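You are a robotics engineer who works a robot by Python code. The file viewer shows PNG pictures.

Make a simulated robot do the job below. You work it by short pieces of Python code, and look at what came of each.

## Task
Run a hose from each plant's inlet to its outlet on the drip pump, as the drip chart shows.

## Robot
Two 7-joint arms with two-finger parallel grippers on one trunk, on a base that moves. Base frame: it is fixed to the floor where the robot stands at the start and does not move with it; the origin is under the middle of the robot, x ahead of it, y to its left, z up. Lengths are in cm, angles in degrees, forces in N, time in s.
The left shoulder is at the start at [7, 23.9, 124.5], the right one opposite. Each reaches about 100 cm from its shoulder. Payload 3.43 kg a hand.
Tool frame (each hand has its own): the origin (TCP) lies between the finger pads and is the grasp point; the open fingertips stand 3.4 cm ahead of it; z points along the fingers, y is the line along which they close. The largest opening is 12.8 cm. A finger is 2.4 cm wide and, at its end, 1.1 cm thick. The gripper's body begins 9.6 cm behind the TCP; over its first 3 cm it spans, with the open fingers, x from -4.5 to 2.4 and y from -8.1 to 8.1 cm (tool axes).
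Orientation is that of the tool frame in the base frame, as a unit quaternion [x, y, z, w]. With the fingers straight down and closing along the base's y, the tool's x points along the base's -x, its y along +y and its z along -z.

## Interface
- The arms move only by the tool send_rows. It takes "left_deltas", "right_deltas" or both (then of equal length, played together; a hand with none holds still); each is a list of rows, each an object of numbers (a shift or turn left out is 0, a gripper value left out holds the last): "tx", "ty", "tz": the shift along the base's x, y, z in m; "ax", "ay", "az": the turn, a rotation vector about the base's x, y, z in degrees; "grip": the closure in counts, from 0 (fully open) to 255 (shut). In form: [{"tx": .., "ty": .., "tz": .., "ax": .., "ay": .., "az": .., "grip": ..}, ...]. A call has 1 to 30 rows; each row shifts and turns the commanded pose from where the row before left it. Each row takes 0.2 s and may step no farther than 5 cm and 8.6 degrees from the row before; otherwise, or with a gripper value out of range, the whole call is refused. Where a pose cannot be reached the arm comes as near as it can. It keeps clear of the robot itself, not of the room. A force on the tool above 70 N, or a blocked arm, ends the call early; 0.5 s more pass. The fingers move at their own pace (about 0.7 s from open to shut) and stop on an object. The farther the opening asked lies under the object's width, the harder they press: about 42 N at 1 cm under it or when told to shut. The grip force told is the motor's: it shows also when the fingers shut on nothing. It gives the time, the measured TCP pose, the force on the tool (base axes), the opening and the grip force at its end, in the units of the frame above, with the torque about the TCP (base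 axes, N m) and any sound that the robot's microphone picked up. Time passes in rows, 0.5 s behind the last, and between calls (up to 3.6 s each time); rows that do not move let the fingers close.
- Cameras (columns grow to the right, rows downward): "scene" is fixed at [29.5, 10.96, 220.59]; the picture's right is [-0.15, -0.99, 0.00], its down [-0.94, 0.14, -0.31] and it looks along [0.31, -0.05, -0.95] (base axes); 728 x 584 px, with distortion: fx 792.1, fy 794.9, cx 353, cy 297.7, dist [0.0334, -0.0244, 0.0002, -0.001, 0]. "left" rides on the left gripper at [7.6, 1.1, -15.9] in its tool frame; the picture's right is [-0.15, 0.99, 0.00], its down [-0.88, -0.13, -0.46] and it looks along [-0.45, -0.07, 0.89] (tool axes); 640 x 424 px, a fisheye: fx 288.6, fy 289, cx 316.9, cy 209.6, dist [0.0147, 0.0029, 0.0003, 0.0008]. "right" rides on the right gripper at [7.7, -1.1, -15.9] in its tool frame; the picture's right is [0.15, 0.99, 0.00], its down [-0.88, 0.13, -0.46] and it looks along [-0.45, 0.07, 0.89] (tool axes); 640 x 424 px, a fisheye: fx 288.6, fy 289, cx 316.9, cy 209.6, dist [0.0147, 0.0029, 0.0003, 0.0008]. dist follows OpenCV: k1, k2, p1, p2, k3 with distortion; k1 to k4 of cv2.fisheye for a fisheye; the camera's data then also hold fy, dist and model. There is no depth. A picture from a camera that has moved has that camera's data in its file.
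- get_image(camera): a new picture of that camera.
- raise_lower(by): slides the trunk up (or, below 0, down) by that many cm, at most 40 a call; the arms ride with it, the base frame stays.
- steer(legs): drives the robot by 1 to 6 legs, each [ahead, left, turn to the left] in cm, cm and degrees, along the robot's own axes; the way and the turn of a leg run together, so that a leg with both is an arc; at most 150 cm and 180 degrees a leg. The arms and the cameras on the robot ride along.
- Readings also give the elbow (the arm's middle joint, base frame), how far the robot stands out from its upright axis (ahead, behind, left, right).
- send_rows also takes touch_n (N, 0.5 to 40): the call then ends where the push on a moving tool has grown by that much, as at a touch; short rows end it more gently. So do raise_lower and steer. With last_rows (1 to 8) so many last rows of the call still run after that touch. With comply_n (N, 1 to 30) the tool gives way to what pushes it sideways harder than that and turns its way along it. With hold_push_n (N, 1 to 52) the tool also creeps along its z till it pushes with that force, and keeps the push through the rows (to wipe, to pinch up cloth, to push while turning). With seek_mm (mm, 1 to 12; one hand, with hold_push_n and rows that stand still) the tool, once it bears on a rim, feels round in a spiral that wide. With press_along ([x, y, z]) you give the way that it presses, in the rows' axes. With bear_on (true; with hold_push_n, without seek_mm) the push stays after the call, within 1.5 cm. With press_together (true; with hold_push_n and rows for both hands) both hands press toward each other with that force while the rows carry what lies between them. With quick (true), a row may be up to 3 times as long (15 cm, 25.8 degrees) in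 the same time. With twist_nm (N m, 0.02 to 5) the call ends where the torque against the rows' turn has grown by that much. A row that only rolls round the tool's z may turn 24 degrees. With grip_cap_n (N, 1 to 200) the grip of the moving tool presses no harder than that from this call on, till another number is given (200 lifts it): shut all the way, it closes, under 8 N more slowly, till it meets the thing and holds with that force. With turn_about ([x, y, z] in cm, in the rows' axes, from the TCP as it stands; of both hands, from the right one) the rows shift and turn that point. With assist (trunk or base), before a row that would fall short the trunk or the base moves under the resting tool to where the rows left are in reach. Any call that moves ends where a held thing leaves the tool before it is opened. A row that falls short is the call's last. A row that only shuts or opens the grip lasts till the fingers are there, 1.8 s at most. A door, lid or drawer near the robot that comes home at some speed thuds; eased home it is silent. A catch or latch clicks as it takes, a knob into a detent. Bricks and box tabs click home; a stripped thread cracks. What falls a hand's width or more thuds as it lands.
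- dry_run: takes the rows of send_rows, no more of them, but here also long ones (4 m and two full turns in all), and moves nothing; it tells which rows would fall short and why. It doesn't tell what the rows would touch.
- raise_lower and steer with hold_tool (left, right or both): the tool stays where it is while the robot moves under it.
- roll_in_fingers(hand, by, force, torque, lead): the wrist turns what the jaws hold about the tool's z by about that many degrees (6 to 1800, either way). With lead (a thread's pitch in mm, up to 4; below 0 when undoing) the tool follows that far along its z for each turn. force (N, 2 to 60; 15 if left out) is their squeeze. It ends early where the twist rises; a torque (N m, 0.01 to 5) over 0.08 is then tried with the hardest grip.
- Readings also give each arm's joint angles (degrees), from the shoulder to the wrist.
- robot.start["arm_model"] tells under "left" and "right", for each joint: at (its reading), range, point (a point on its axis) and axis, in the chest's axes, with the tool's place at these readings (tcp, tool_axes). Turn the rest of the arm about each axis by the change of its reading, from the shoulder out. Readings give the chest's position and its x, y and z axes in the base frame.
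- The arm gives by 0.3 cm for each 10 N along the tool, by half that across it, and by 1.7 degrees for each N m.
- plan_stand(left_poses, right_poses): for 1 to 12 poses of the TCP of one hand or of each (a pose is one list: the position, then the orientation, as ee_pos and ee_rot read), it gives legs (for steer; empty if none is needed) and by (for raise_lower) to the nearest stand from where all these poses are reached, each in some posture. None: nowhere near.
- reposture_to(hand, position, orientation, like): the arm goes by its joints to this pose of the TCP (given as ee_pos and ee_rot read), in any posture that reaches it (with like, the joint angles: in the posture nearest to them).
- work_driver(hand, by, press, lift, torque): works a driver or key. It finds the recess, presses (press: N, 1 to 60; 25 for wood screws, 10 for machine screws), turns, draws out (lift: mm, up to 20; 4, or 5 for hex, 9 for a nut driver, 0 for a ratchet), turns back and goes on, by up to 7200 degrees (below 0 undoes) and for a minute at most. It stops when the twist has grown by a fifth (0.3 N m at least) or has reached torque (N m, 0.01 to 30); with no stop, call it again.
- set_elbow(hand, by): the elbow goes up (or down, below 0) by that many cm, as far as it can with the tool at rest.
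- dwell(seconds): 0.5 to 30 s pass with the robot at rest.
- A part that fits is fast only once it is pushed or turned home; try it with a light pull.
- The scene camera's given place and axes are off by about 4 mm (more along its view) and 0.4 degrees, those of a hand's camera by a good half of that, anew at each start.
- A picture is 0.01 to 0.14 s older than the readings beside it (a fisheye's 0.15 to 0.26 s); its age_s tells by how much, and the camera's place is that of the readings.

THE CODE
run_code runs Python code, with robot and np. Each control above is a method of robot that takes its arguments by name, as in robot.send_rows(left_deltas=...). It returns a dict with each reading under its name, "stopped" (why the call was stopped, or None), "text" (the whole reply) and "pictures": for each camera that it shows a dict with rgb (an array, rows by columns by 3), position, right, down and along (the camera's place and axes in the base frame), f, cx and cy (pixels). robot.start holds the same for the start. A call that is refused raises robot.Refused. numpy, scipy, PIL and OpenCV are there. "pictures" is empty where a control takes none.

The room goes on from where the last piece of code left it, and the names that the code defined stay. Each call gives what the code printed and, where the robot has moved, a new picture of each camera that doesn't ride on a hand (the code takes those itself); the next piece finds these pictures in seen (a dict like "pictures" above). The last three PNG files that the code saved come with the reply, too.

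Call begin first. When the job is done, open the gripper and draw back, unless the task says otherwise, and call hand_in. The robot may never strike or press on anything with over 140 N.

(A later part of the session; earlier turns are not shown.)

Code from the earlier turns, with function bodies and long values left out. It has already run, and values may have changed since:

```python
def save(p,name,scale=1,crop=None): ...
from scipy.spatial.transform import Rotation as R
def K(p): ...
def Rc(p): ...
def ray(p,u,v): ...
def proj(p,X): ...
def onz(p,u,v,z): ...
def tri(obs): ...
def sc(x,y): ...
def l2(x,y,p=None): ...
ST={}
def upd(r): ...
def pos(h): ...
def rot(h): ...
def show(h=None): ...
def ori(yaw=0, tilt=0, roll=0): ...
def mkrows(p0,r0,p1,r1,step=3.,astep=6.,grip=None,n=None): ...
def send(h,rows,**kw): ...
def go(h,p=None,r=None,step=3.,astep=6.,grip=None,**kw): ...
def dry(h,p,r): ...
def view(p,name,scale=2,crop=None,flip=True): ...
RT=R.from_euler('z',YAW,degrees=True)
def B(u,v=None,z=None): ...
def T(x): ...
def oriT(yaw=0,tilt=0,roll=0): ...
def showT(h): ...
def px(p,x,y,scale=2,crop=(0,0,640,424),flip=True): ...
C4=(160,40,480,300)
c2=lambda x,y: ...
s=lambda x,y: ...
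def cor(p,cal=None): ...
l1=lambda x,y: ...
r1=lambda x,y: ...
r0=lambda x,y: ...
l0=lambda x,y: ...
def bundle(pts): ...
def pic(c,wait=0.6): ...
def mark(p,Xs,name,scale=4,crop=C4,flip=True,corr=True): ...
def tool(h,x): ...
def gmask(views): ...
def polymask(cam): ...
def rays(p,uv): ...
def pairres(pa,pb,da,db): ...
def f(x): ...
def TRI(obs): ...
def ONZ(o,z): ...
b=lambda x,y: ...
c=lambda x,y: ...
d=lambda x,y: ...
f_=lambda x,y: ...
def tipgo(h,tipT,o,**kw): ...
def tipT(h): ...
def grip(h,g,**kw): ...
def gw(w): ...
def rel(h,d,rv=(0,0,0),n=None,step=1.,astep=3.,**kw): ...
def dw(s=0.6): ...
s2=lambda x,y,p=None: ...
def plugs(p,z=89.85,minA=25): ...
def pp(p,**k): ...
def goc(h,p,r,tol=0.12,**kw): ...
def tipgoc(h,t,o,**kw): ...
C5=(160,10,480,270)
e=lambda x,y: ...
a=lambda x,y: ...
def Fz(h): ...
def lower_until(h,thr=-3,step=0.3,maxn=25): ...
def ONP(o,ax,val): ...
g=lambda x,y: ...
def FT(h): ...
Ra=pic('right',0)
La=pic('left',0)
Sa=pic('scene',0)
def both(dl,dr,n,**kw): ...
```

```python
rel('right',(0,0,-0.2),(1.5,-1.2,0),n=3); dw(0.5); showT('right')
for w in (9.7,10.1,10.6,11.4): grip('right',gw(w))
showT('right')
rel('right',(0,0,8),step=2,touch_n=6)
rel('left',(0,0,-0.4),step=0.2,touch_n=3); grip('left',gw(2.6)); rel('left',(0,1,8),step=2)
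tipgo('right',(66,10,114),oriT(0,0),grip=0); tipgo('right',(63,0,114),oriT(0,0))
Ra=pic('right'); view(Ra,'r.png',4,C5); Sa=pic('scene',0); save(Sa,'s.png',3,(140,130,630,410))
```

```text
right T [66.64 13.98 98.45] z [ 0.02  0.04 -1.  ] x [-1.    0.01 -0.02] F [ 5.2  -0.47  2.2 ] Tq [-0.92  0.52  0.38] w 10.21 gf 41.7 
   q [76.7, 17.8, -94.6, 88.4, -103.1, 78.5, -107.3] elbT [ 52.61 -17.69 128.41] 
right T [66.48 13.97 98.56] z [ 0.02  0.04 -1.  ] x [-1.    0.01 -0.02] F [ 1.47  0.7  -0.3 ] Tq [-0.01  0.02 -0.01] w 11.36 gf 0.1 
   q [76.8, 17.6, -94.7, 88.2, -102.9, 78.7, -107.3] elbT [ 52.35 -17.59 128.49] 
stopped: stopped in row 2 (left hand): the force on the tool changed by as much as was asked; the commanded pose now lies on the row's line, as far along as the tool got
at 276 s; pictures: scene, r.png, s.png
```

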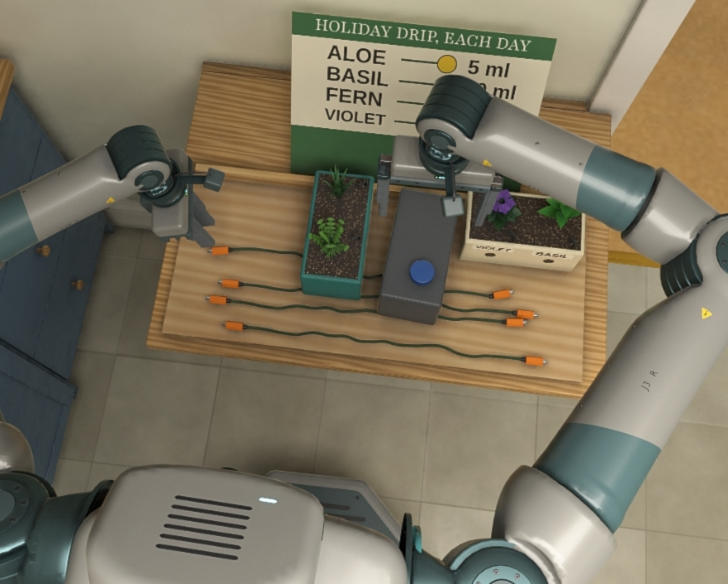

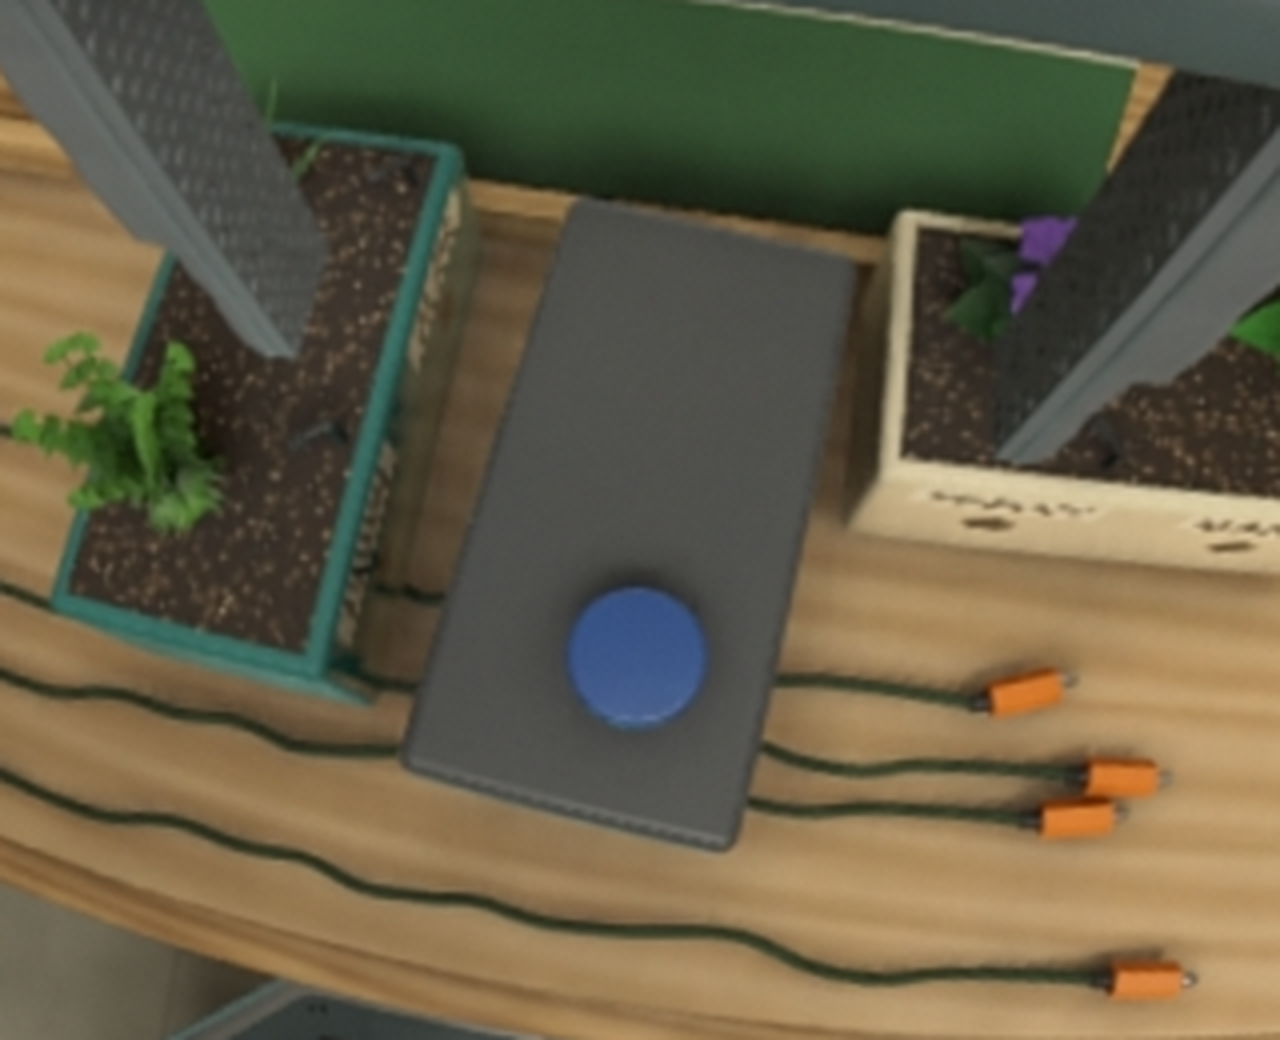

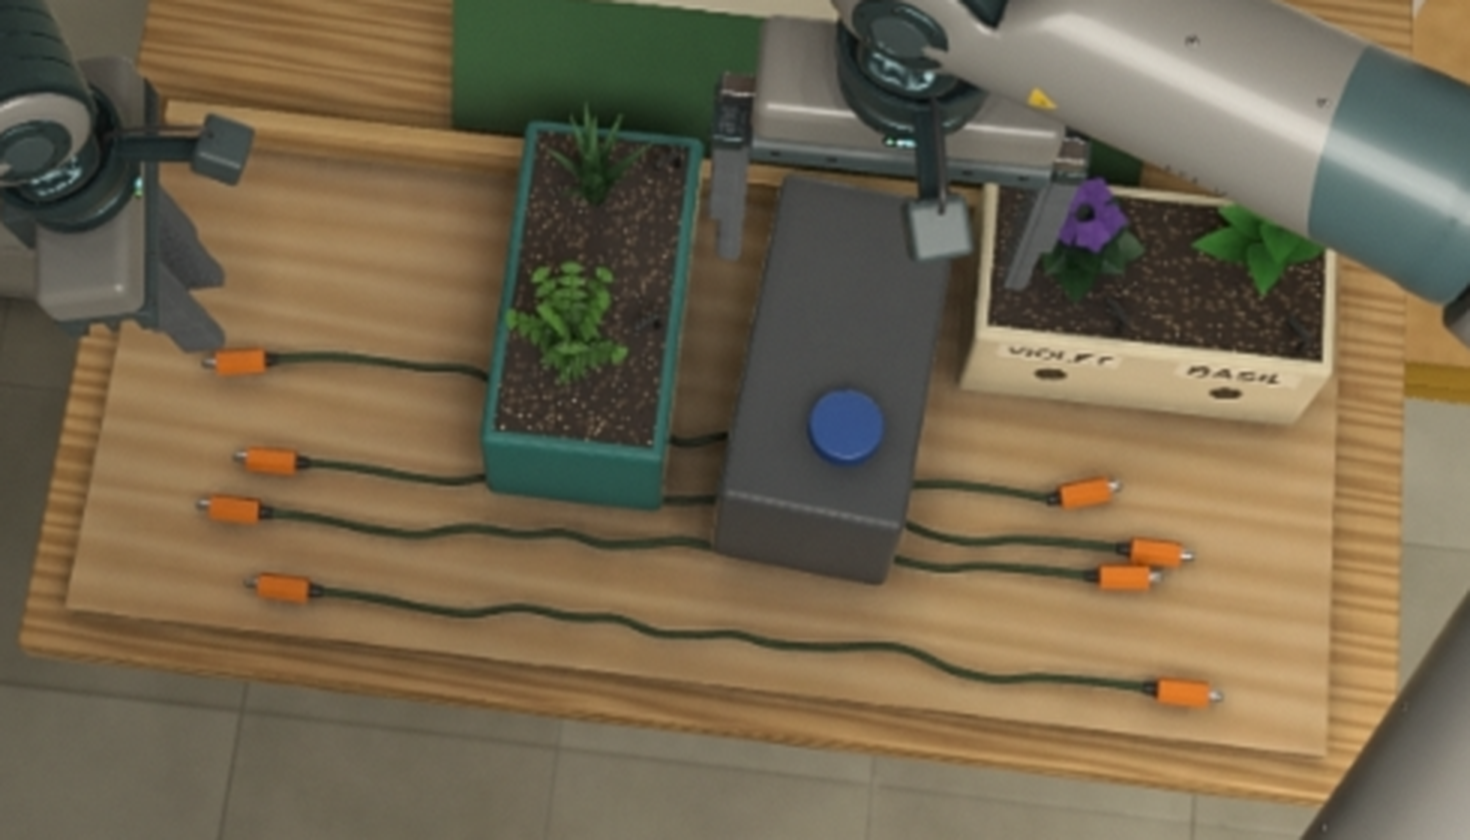

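```python
a=lambda x,y:px(Ra,x,y,4,C5)
P4=[ONZ(a(*xy),z) for xy,z in [((574,198),98.5),((858,261),98.5),((735,852),99.1),((400,765),99.1)]]
print(np.array(P4),np.mean(P4,0),np.degrees(np.arctan2(*((P4[0]+P4[1]-P4[2]-P4[3])[[1,0]]))))
for xy,z in [((459,146),97.4),((328,672),97.9),((54,602),97.9)]: print(ONZ(a(*xy),z))
PC=np.mean(P4,0); PY=np.degrees(np.arctan2(*((P4[0]+P4[1]-P4[2]-P4[3])[[1,0]])))
go('right',B(50,-28,126),oriT(0,0))
go('left',B(56,34,118),oriT(45,0),grip=gw(11.6)); go('left',B(58,10,120),oriT(PY,0)); tipgoc('left',(PC[0],PC[1],103),oriT(PY,0)); showT('left')
La=pic('left'); mark(La,[B(p) for p in P4],'l.png',crop=C5)
```

```text
[[74.23  4.46 98.5 ]
 [73.27 -5.59 98.5 ]
 [53.67 -3.78 99.1 ]
 [54.58  6.24 99.1 ]] [63.94  0.33 98.8 ] -5.218945714346809
[76.36  9.29 97.4 ]
[56.93  9.32 97.9 ]
[56.92 19.37 97.9 ]
left T [ 63.84   0.48 106.45] z [ 0. -0. -1.] x [-1.    0.09 -0.  ] F [-0.17 -0.15  0.  ] Tq [0.01 0.   0.  ] w 11.54 gf 0.1 
   q [80.4, -5.2, -89.4, 73.4, -99.9, 88.5, -106.6] elbT [ 53.37  33.02 131.74]
at 289 s; pictures: scene, l.png
```

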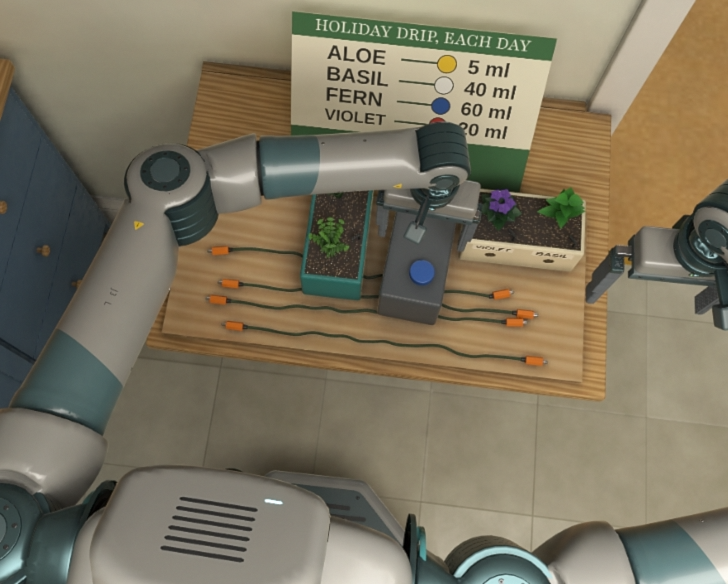

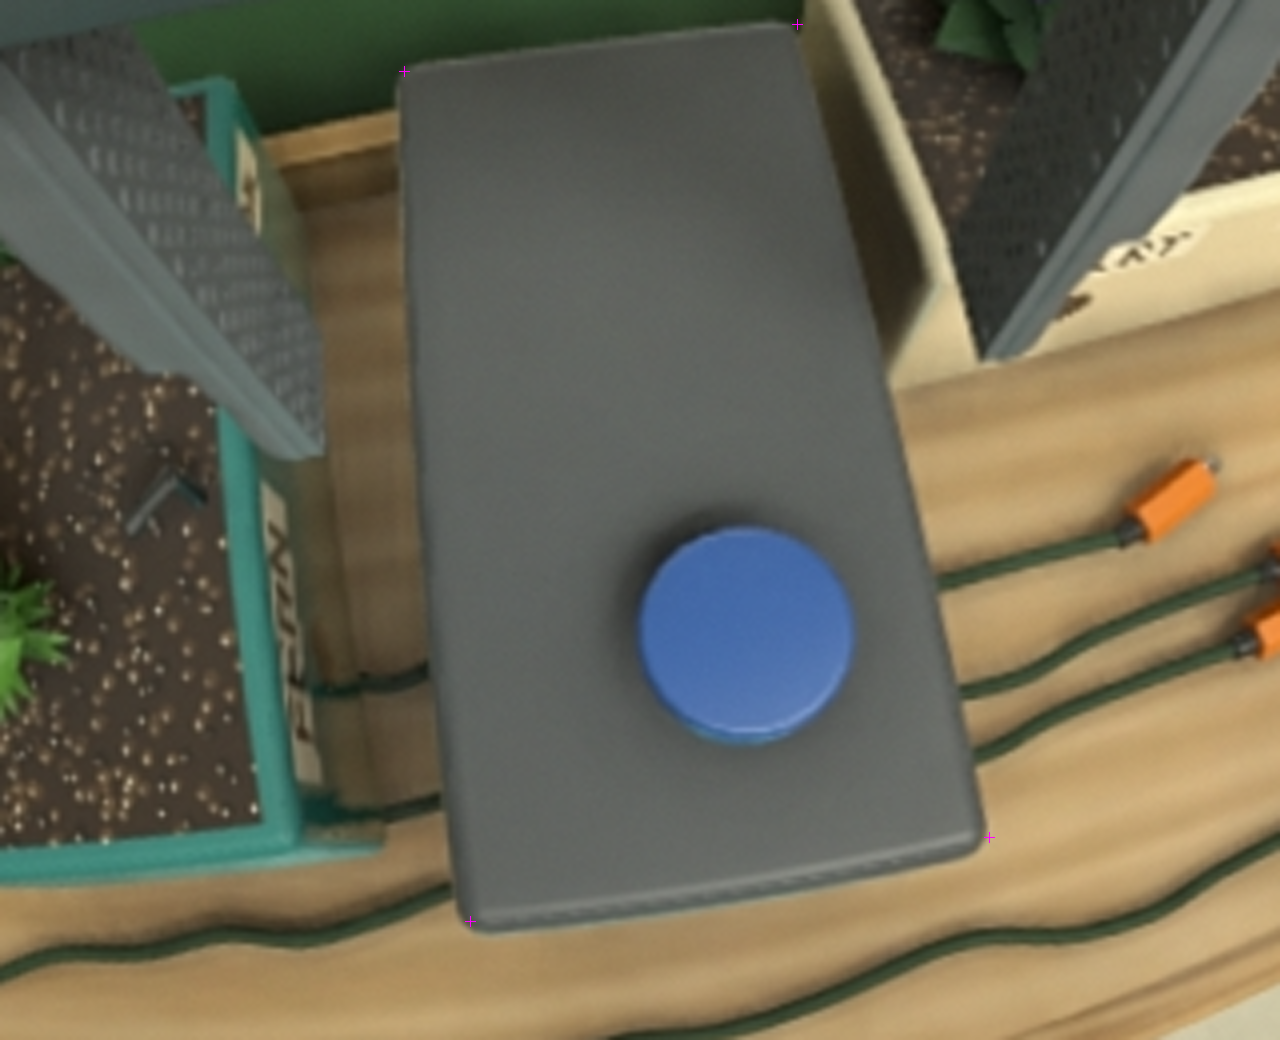

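```python
o=oriT(PY,-1.7)
tipgo('left',(PC[0]-0.1,PC[1]+0.05,93.6),o,step=1.5,touch_n=4); showT('left')
if not ST['stopped']:
    grip('left',gw(10.4)); grip('left',gw(7),grip_cap_n=200); showT('left')
    for dz in (1.0,1.0,1.5,1.5):
        rel('left',(0,0,dz),step=0.4); dw(0.5); print(tipT('left'),FT('left'),RT.inv().apply(ST['left_ft_torque']))
        if np.linalg.norm(FT('left')[:2])>3 or Fz('left')<-23: break
La=pic('left',0); view(La,'l.png',4,C5); Ra=pic('right',0); view(Ra,'r.png',4,(320,60,640,320))
```

```text
left T [64.02  0.43 97.03] z [-0.03  0.01 -1.  ] x [-0.99  0.1   0.03] F [-0.07 -0.12  0.2 ] Tq [-0.01 -0.01 -0.01] w 11.54 gf 0.1 
   q [73.4, -7.2, -93.6, 65.0, -102.8, 82.3, -112.1] elbT [ 52.1   31.61 126.49] 
left T [64.14  0.31 96.93] z [-0.03  0.   -1.  ] x [-0.99  0.1   0.03] F [ 0.21 -2.33 -1.  ] Tq [-0.04  0.02  0.01] w 10.24 gf 41.5 
   q [73.4, -7.3, -93.6, 64.9, -102.7, 82.4, -112.2] elbT [ 51.97  31.29 126.36] 
[63.84  0.57 93.85] [  0.7   0.5 -18. ] [ 0.   -0.08 -0.03]
[63.9   0.36 95.62] [  0.17   0.15 -18.8 ] [-0.03 -0.1   0.  ]
[63.97  0.28 97.02] [  0.06  -0.61 -19.5 ] [-0.03 -0.1  -0.02]
[63.87  0.45 98.49] [ -0.06  -0.53 -18.2 ] [-0.04 -0.03  0.01]
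at 302 s; pictures: scene, l.png, r.png
```

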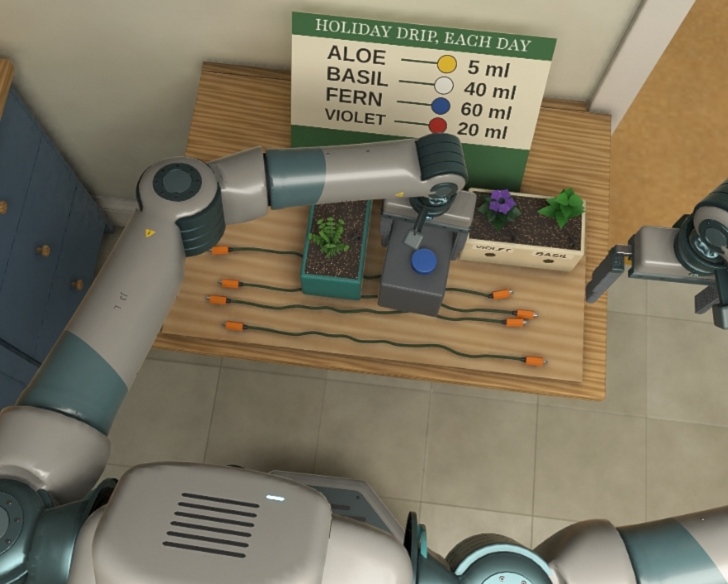

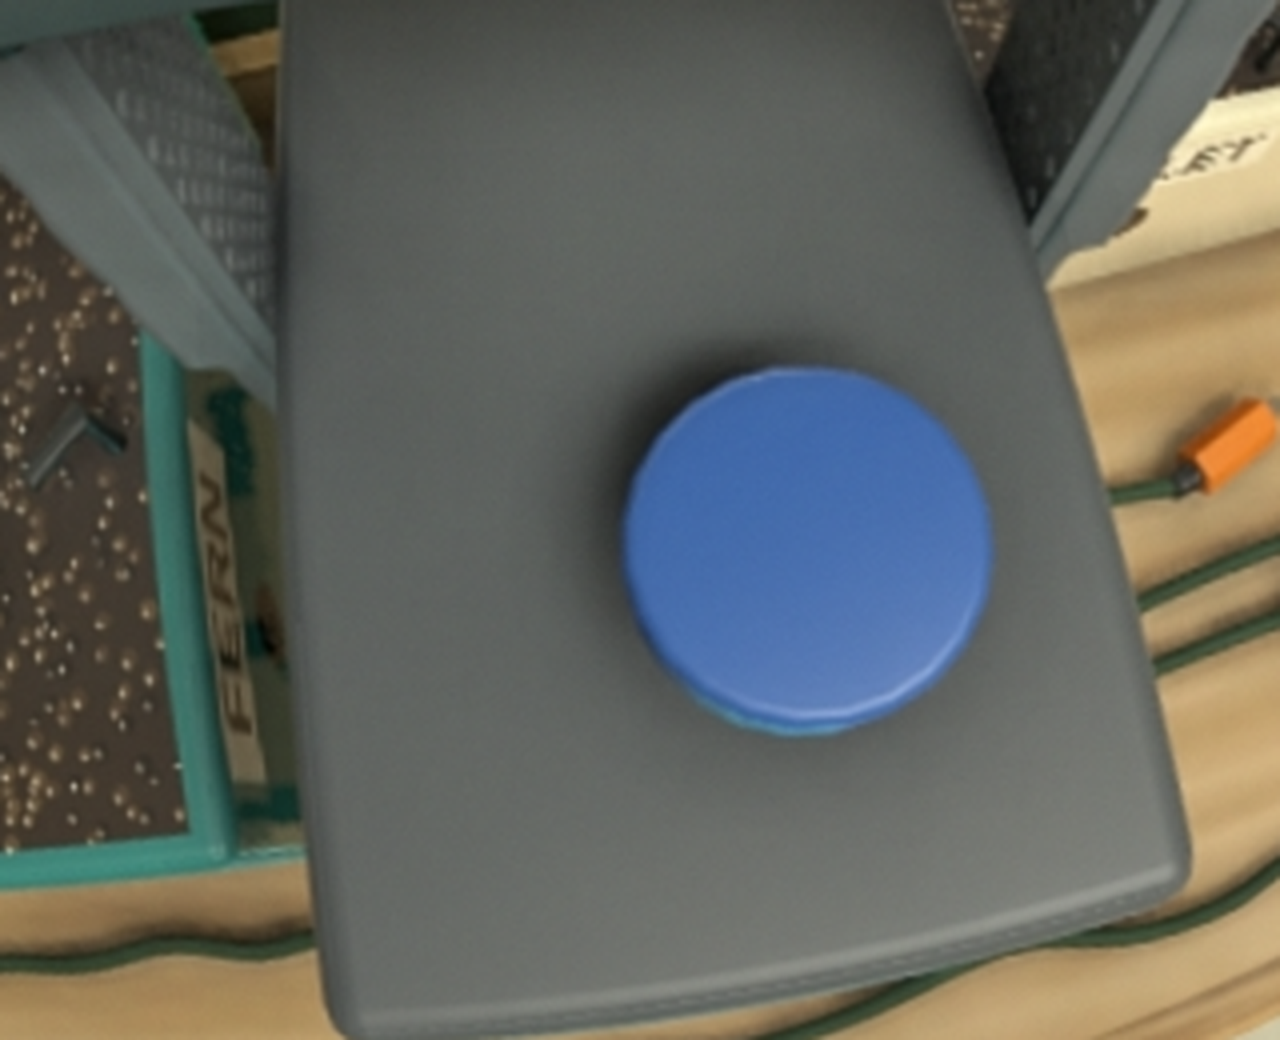

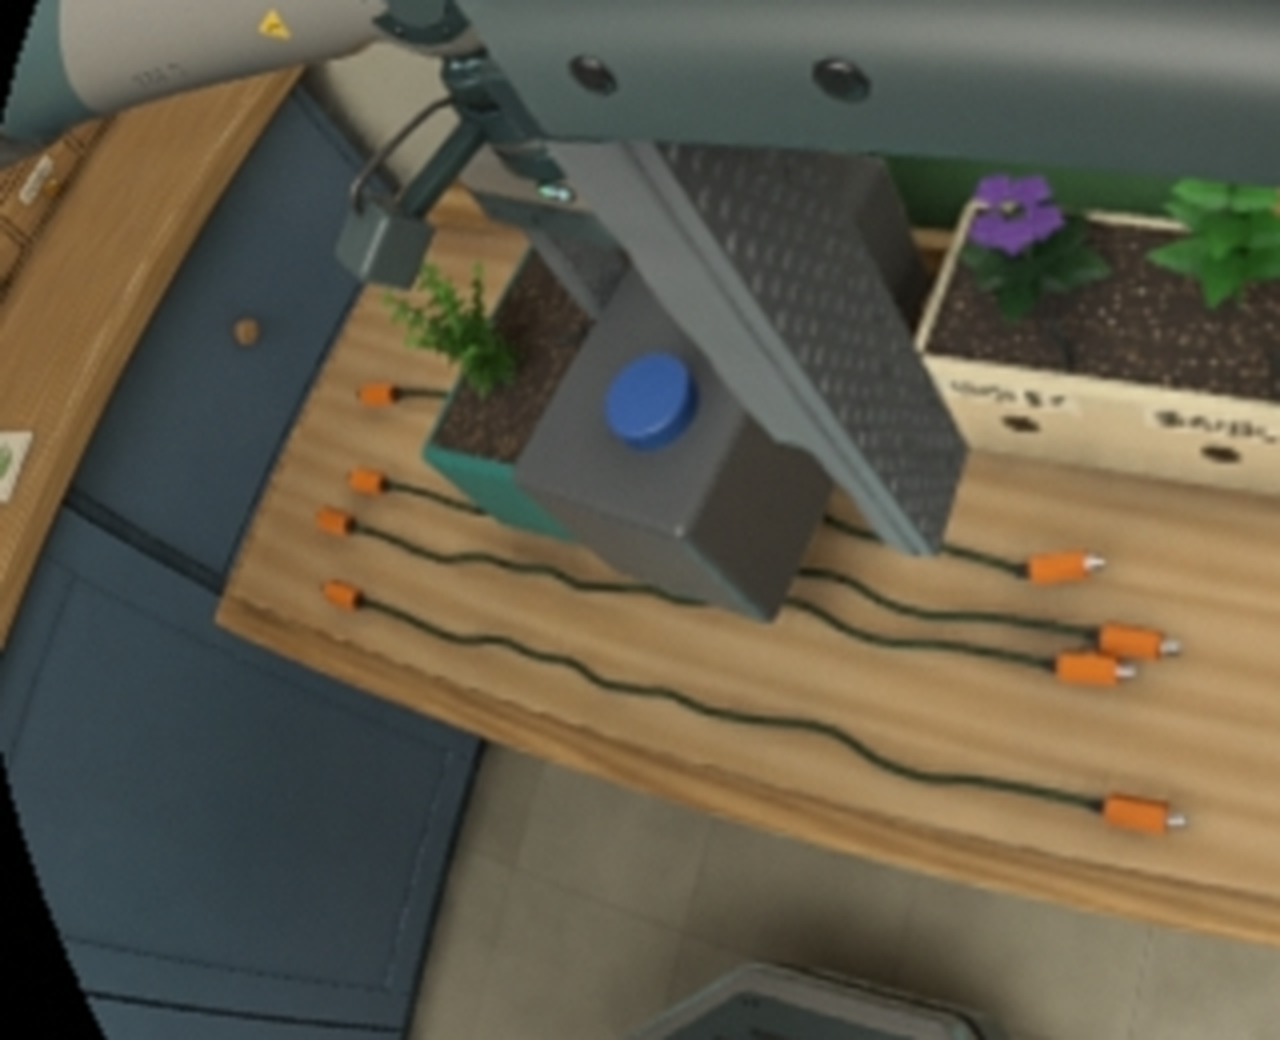

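```python
def path_rows(h,wps,step=1.5,astep=4):
    p,r_=pos(h),rot(h); rows=[]
    for t,o in wps:
        q=B(*t)-o.apply([0,0,3.4]); rows+=mkrows(p,r_,q,o,step,astep); p,r_=q,o
    return rows
def drypath(h,wps): return robot.dry_run(**{h+'_deltas':path_rows(h,wps,15,25)})['text']
wps=[((58,-0.5,97),oriT(-3,0)),((50,-3,97),oriT(0,0)),((50,-3,97),oriT(90,0)),((49,2,97),oriT(90,0)),((49,32.4,97),oriT(90,0)),((69.5,32.4,97),oriT(90,0))]
t=drypath('left',wps); print(t)
if 'short' not in t:
    send('left',path_rows('left',wps[:3])); showT('left')
    Ra=pic('right'); view(Ra,'r.png',2)
```

```text
every row is in reach
left T [ 50.04  -2.93 100.35] z [-0.  0. -1.] x [-0. -1. -0.] F [  0.53  -0.06 -18.1 ] Tq [ 0.05 -0.01  0.03] w 10.2 gf 41.9 
   q [65.5, -8.0, -85.9, 90.7, -114.6, 97.4, 6.0] elbT [ 49.9   31.   121.48]
at 310 s; pictures: scene, r.png
```

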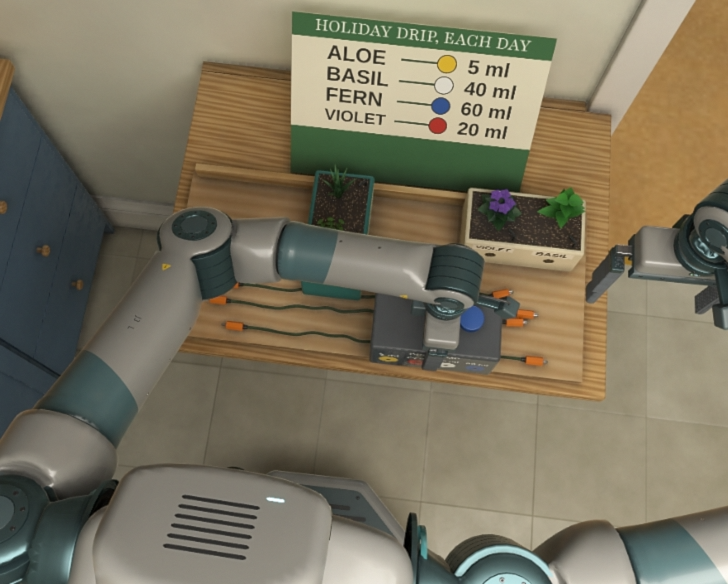

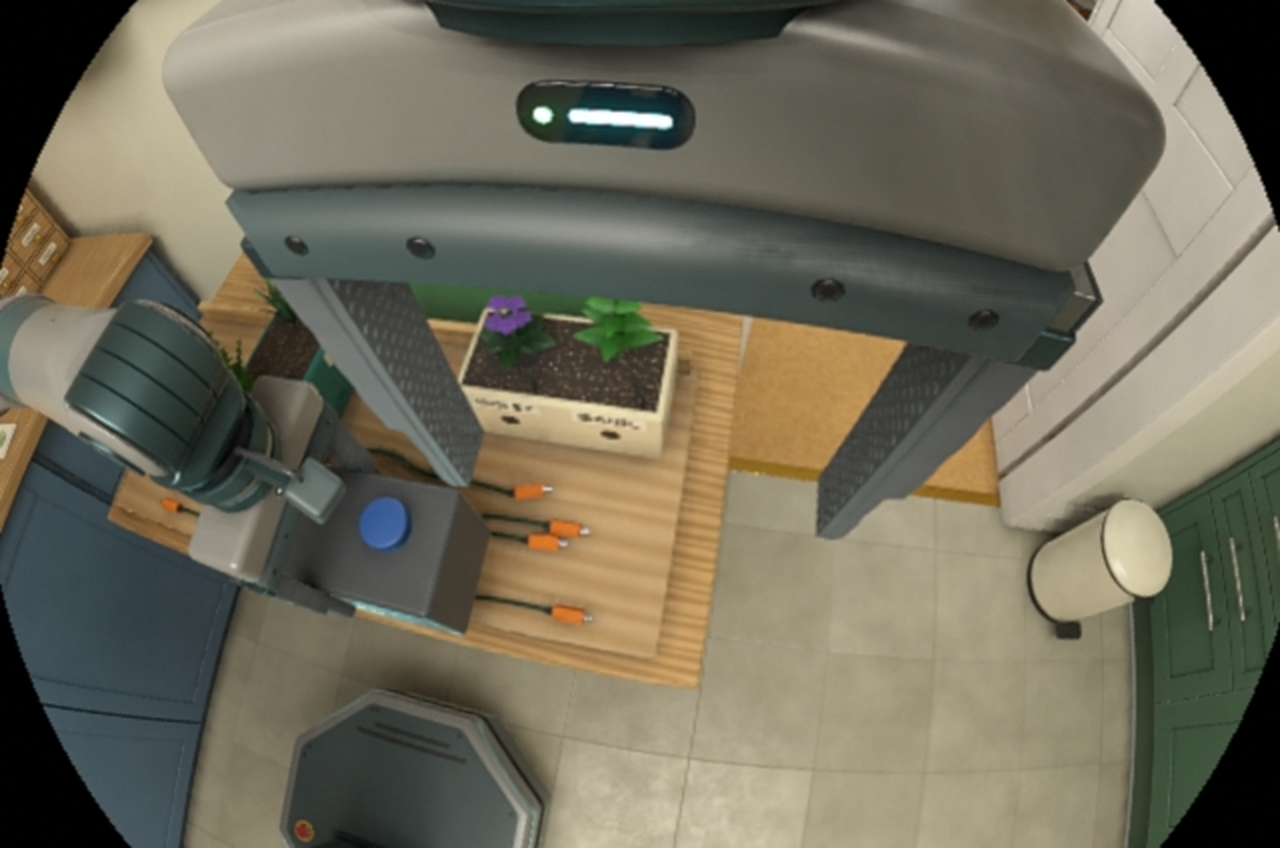

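```python
r=upd(robot.set_elbow(hand='left',by=8)); showT('left')
send('left',path_rows('left',wps[3:5])); showT('left')
send('left',path_rows('left',[((70.8,32.4,97),oriT(90,0))])); showT('left')
La=pic('left'); view(La,'l.png',2); Sa=pic('scene',0); save(Sa,'s.png',3,(140,130,630,410))
```

```text
left T [ 49.9   -3.09 100.57] z [-0.    0.01 -1.  ] x [-0.   -1.   -0.01] F [ -0.11   0.8  -18.9 ] Tq [ 0.01  0.   -0.01] w 10.2 gf 42.1 
   q [76.8, -8.5, -98.6, 90.5, -103.5, 83.9, 10.6] elbT [ 52.3   30.65 128.96] 
left T [ 49.01  32.5  100.5 ] z [ 0. -0. -1.] x [-0. -1.  0.] F [ -0.55  -0.25 -17.9 ] Tq [0.07 0.01 0.01] w 10.2 gf 41.7 
   q [80.3, 40.2, -104.6, 128.1, -109.3, 78.4, 0.7] elbT [ 45.56  65.38 132.  ] 
left T [ 70.83  32.31 100.1 ] z [-0. -0. -1.] x [ 0.01 -1.    0.  ] F [  0.14   0.24 -18.8 ] Tq [0.08 0.05 0.04] w 10.2 gf 42.0 
   q [81.9, 29.5, -99.8, 86.3, -96.5, 75.4, -31.5] elbT [ 50.2   58.47 133.03]
at 321 s; pictures: scene, l.png, s.png
```

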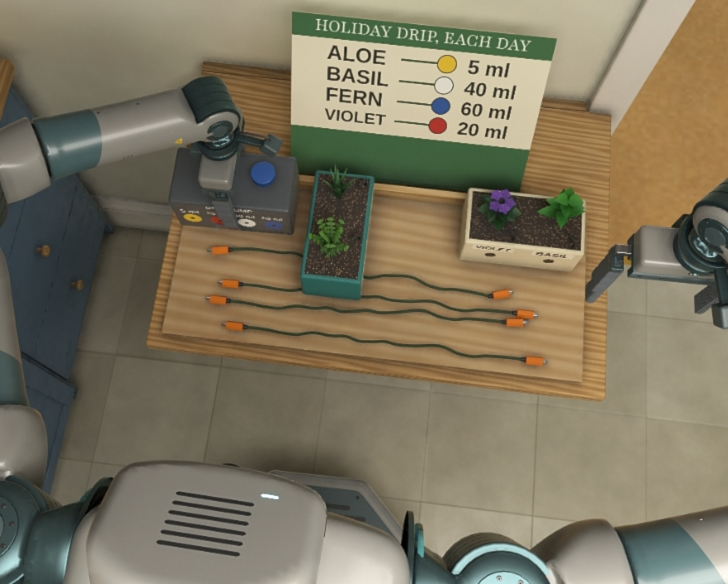

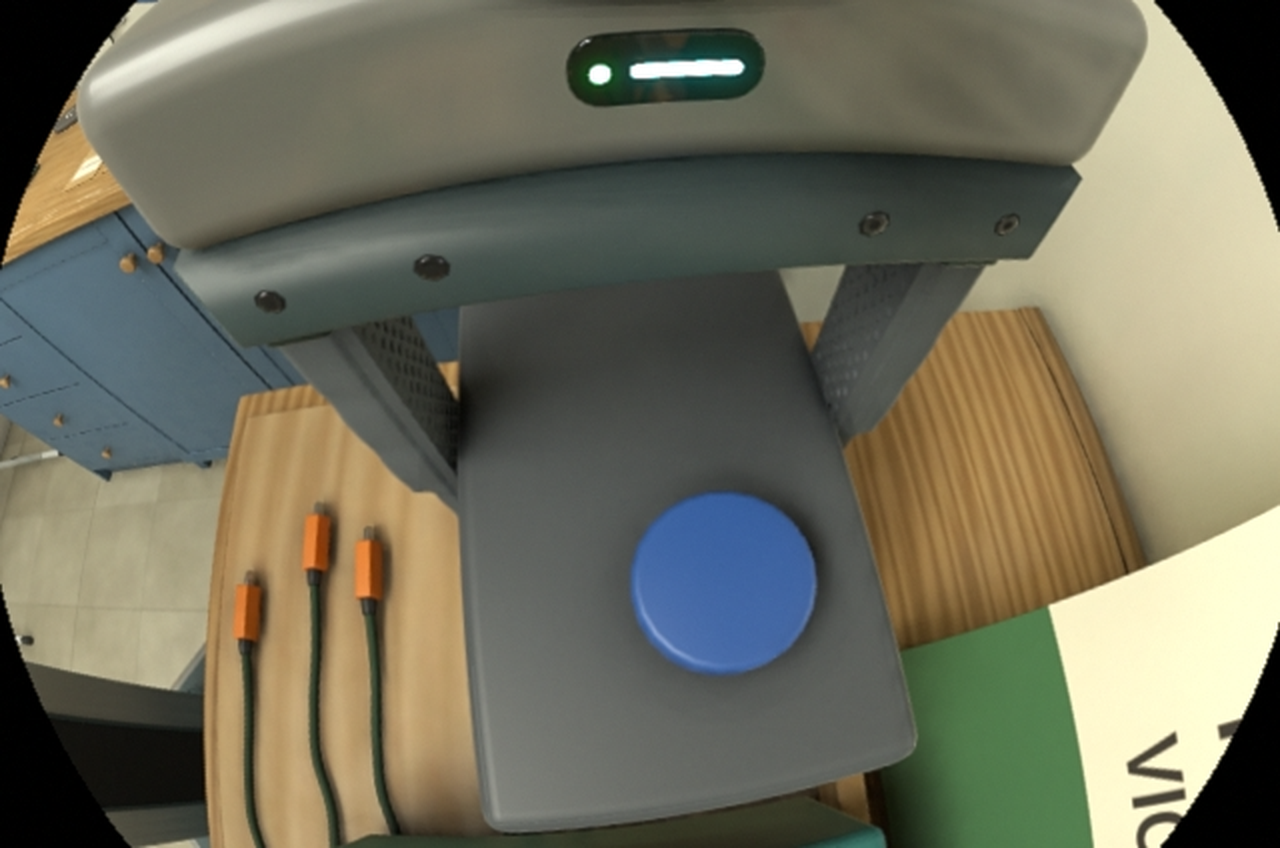

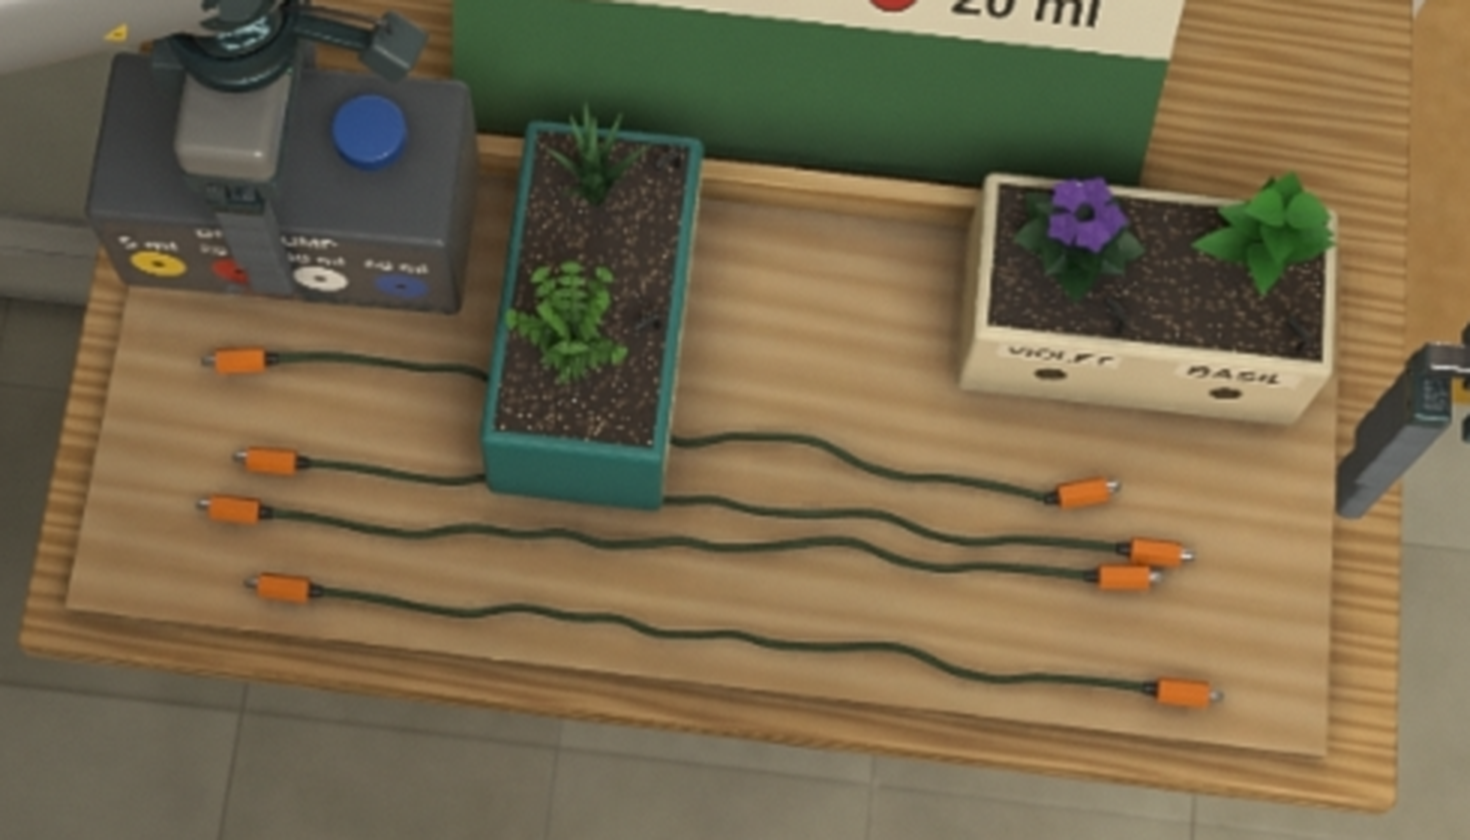

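```python
rel('left',(0.2,0.3,93.8-tipT('left')[2]),step=0.6,touch_n=6); lower_until('left',thr=-3.5,step=0.3); showT('left'); print(tipT('left'))
PUMP_TMP=tipT('left').copy()
if Fz('left')>-3.5:
    grip('left',gw(10.3)); grip('left',gw(11.6)); rel('left',(0,0,9),step=2,touch_n=6)
    go('left',B(56,36,120),oriT(45,0)); go('left',B(50,42,120),oriT(0,0),grip=0)
    go('right',B(60,5,122),oriT(0,0)); go('right',B(66.8,14.3,116),oriT(0,0),grip=gw(11.3)); showT('right')
    Ra=pic('right'); view(Ra,'r.png',4,C5)
```

```text
z 93.56 Fz -18.5 [ 0.05  0.03 -0.01]
  z 93.26 Fz -17.9 [ 0.1 -0.   0. ]
  z 93.23 Fz -12.7 [ 0.38  0.1  -0.04]
  z 93.13 Fz -5.1 [0.63 0.43 0.07]
  z 93.04 Fz -2.4 [ 1.03 -0.8  -0.21]
left T [70.87 32.67 96.44] z [ 0.  0. -1.] x [ 0. -1. -0.] F [ 1.27 -3.18 -2.4 ] Tq [ 1.03 -0.8  -0.21] w 10.2 gf 42.0 
   q [78.9, 28.3, -100.8, 82.7, -98.1, 72.8, -33.5] elbT [ 50.1   57.85 130.57] 
[70.87 32.67 93.04]
go err 0.45 0.3
right T [ 66.54  14.4  115.65] z [ 0.  0. -1.] x [-1.  0. -0.] F [0.53 0.35 0.4 ] Tq [0.03 0.01 0.02] w 11.28 gf 0.0 
   q [89.7, 17.2, -87.5, 91.4, -90.6, 92.1, -105.7] elbT [ 53.75 -17.19 138.13]
at 347 s; pictures: scene, r.png
```

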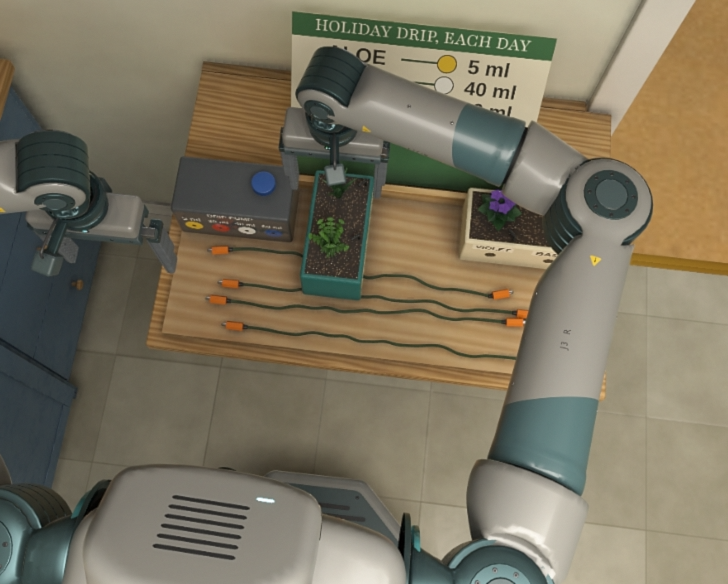

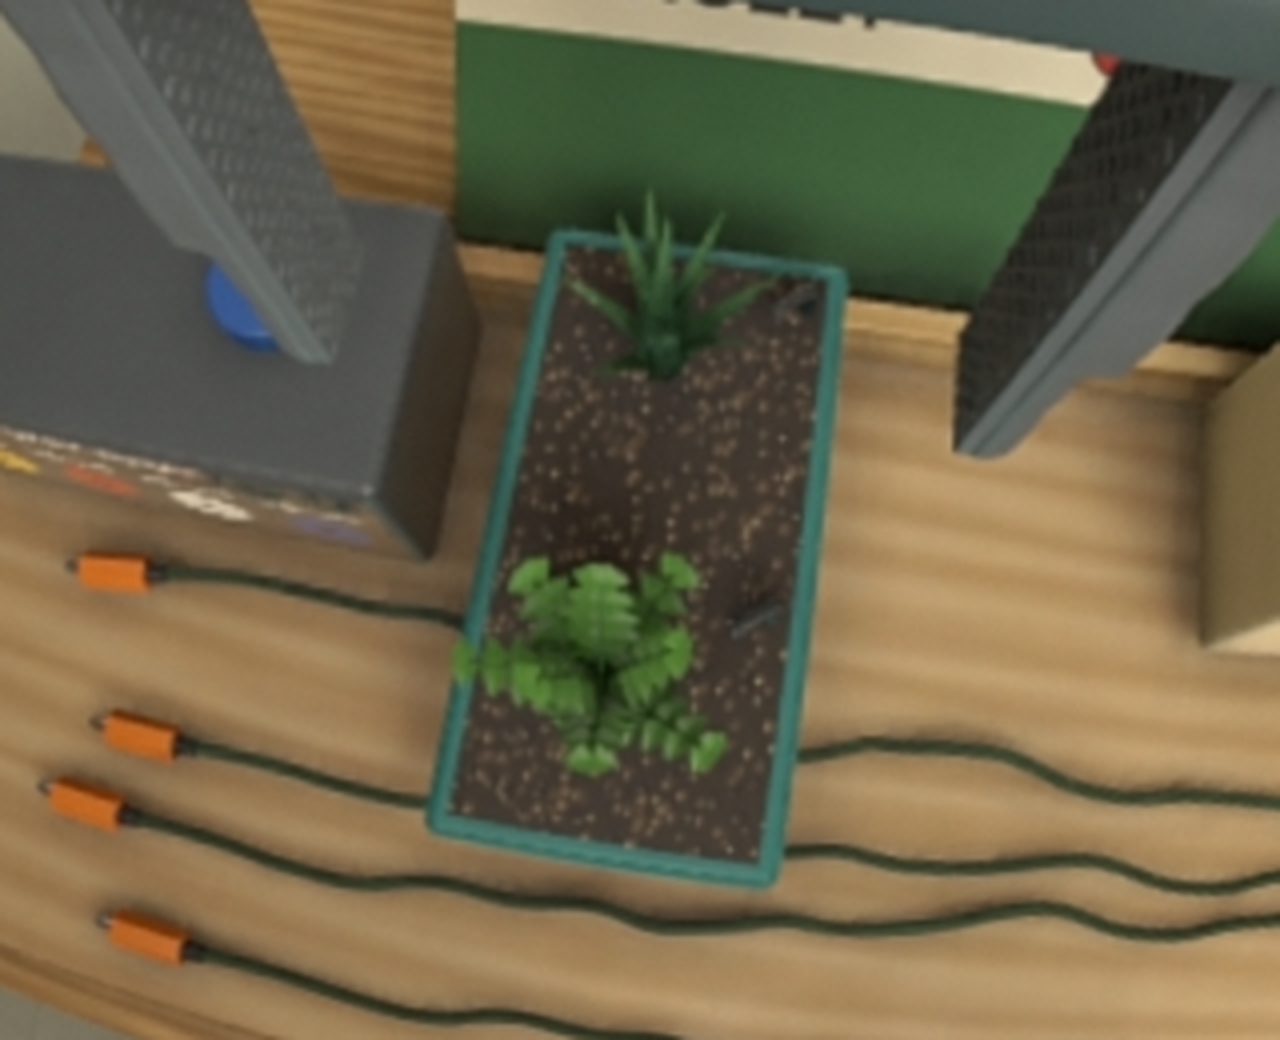

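```python
a=lambda x,y:px(Ra,x,y,4,C5)
P4=[ONZ(a(*xy),z) for xy,z in [((551,229),97.4),((849,270),97.4),((777,882),97.9),((425,824),97.9)]]
TC=np.mean(P4,0); print(np.array(P4),TC, ONZ(a(375,495),98.2))
o=oriT(0,-1.3)
tipgoc('right',(TC[0]-0.05,TC[1],100),o,step=2); tipgo('right',(TC[0]-0.15,TC[1],94.95),o,step=1,touch_n=4); showT('right')
if ST['stopped']: rel('right',(0,0,0.3),n=2)
grip('right',gw(10.4)); grip('right',gw(7)); showT('right'); TEAL_TIP=tipT('right').copy()
rel('right',(-0.3,0,1.5),step=0.3); dw(0.5); print(FT('right'))
tipgo('right',(65,12,100),oriT(0,0),step=1); dw(0.5); print(FT('right'))
tipgo('right',(64,8,106),oriT(0,0),step=1); dw(0.5); showT('right')
Ra=pic('right',0); view(Ra,'r.png',2)
```

```text
[[76.48 19.28 97.4 ]
 [76.42  9.17 97.4 ]
 [56.89  9.39 97.9 ]
 [56.96 19.44 97.9 ]] [66.69 14.32 97.65] [66.33 22.82 98.2 ]
right T [66.53 14.38 98.54] z [-0.02  0.   -1.  ] x [-1.    0.    0.02] F [ 0.23 -0.46  0.4 ] Tq [ 0.    0.03 -0.02] w 11.28 gf 0.2 
   q [76.7, 15.6, -94.3, 85.0, -101.1, 81.4, -109.1] elbT [ 52.7  -16.01 127.94] 
right T [66.56 14.34 98.52] z [-0.03 -0.   -1.  ] x [-1.    0.    0.03] F [ 1.   -0.25 -0.2 ] Tq [ 0.03 -0.    0.01] w 10.2 gf 41.8 
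   q [76.7, 15.6, -94.4, 84.9, -101.1, 81.5, -109.1] elbT [ 52.7  -16.01 127.94] 
[ -0.51  -0.03 -16.9 ]
[  0.61   0.06 -17.  ]
right T [ 63.92   7.88 109.47] z [ 0.  0. -1.] x [-1.  0. -0.] F [ -0.41  -0.42 -15.5 ] Tq [-0.03 -0.04  0.  ] w 10.2 gf 41.7 
   q [85.5, 26.6, -90.8, 101.8, -95.0, 87.9, -104.5] elbT [ 51.16 -23.94 134.82]
at 361 s; pictures: scene, r.png
```

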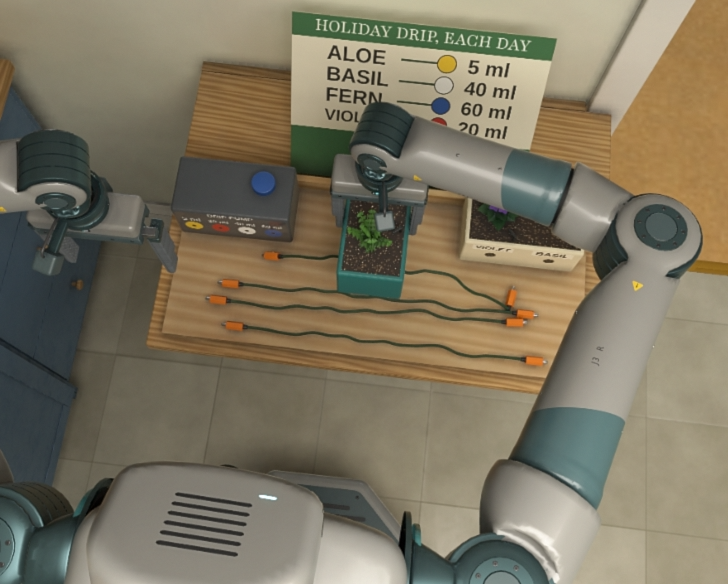

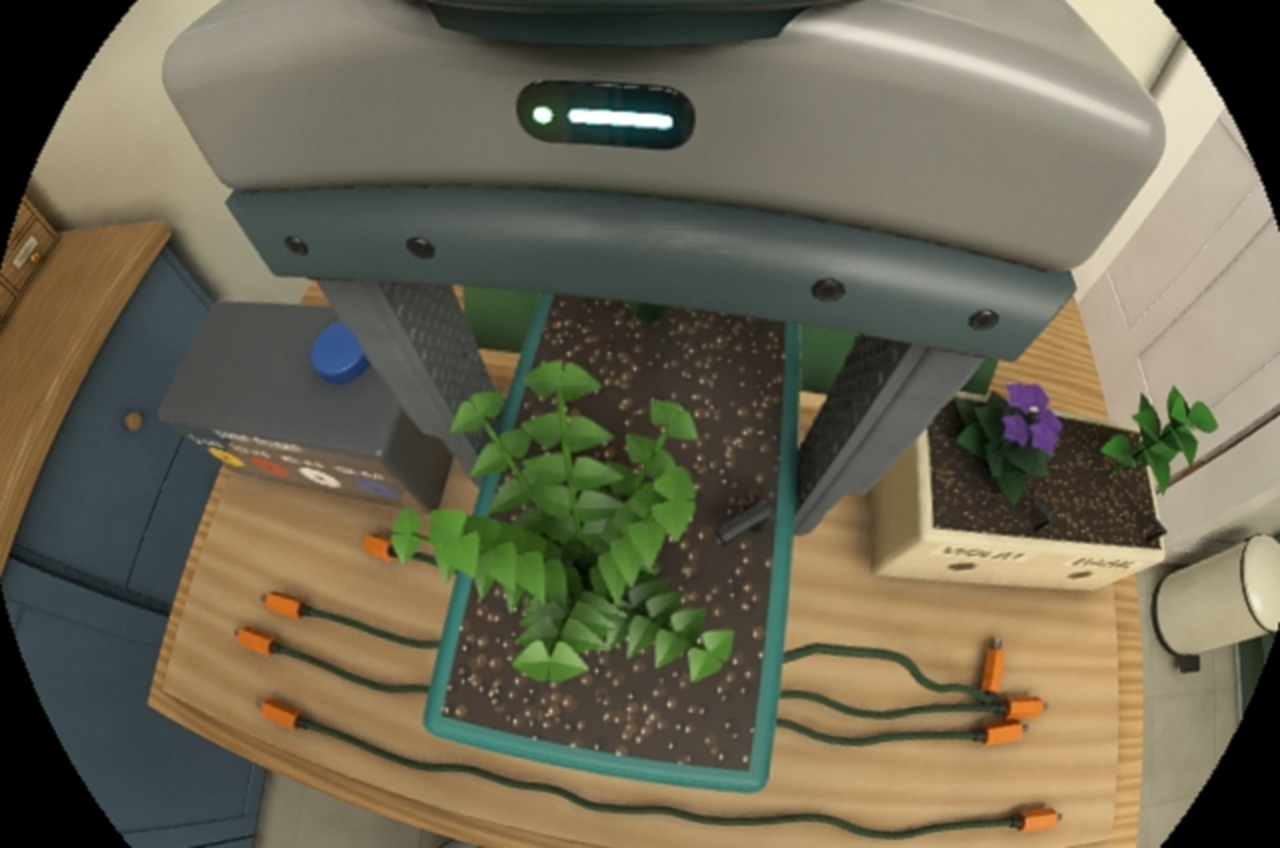

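```python
wp=[(B(50,38,110),oriT(-35,30)),(B(54,24,98),oriT(-55,60)),(B(54,22,96.5),oriT(-55,70))]
go('left',*wp[0]); go('left',*wp[1],step=2,astep=4); go('left',*wp[2],step=1,astep=2.5,touch_n=8); showT('left')
La=pic('left'); print(T(La['position'])); view(La,'l.png',5,(190,60,450,270))
```

```text
go err 3.13 13.2
go err 20.81 46.4
go err 22.37 52.4
left T [ 50.77  38.05 111.75] z [ 0.34 -0.23 -0.91] x [-0.82  0.4  -0.41] F [-0.04  0.92 -0.3 ] Tq [-0.01  0.01 -0.02] w 12.77 gf 0.1 
   q [82.9, 61.6, -91.9, 144.5, -118.0, 72.3, -120.5] elbT [ 34.89  76.2  134.94] 
[ 39.73  45.67 122.84]
at 366 s; pictures: scene, l.png
```

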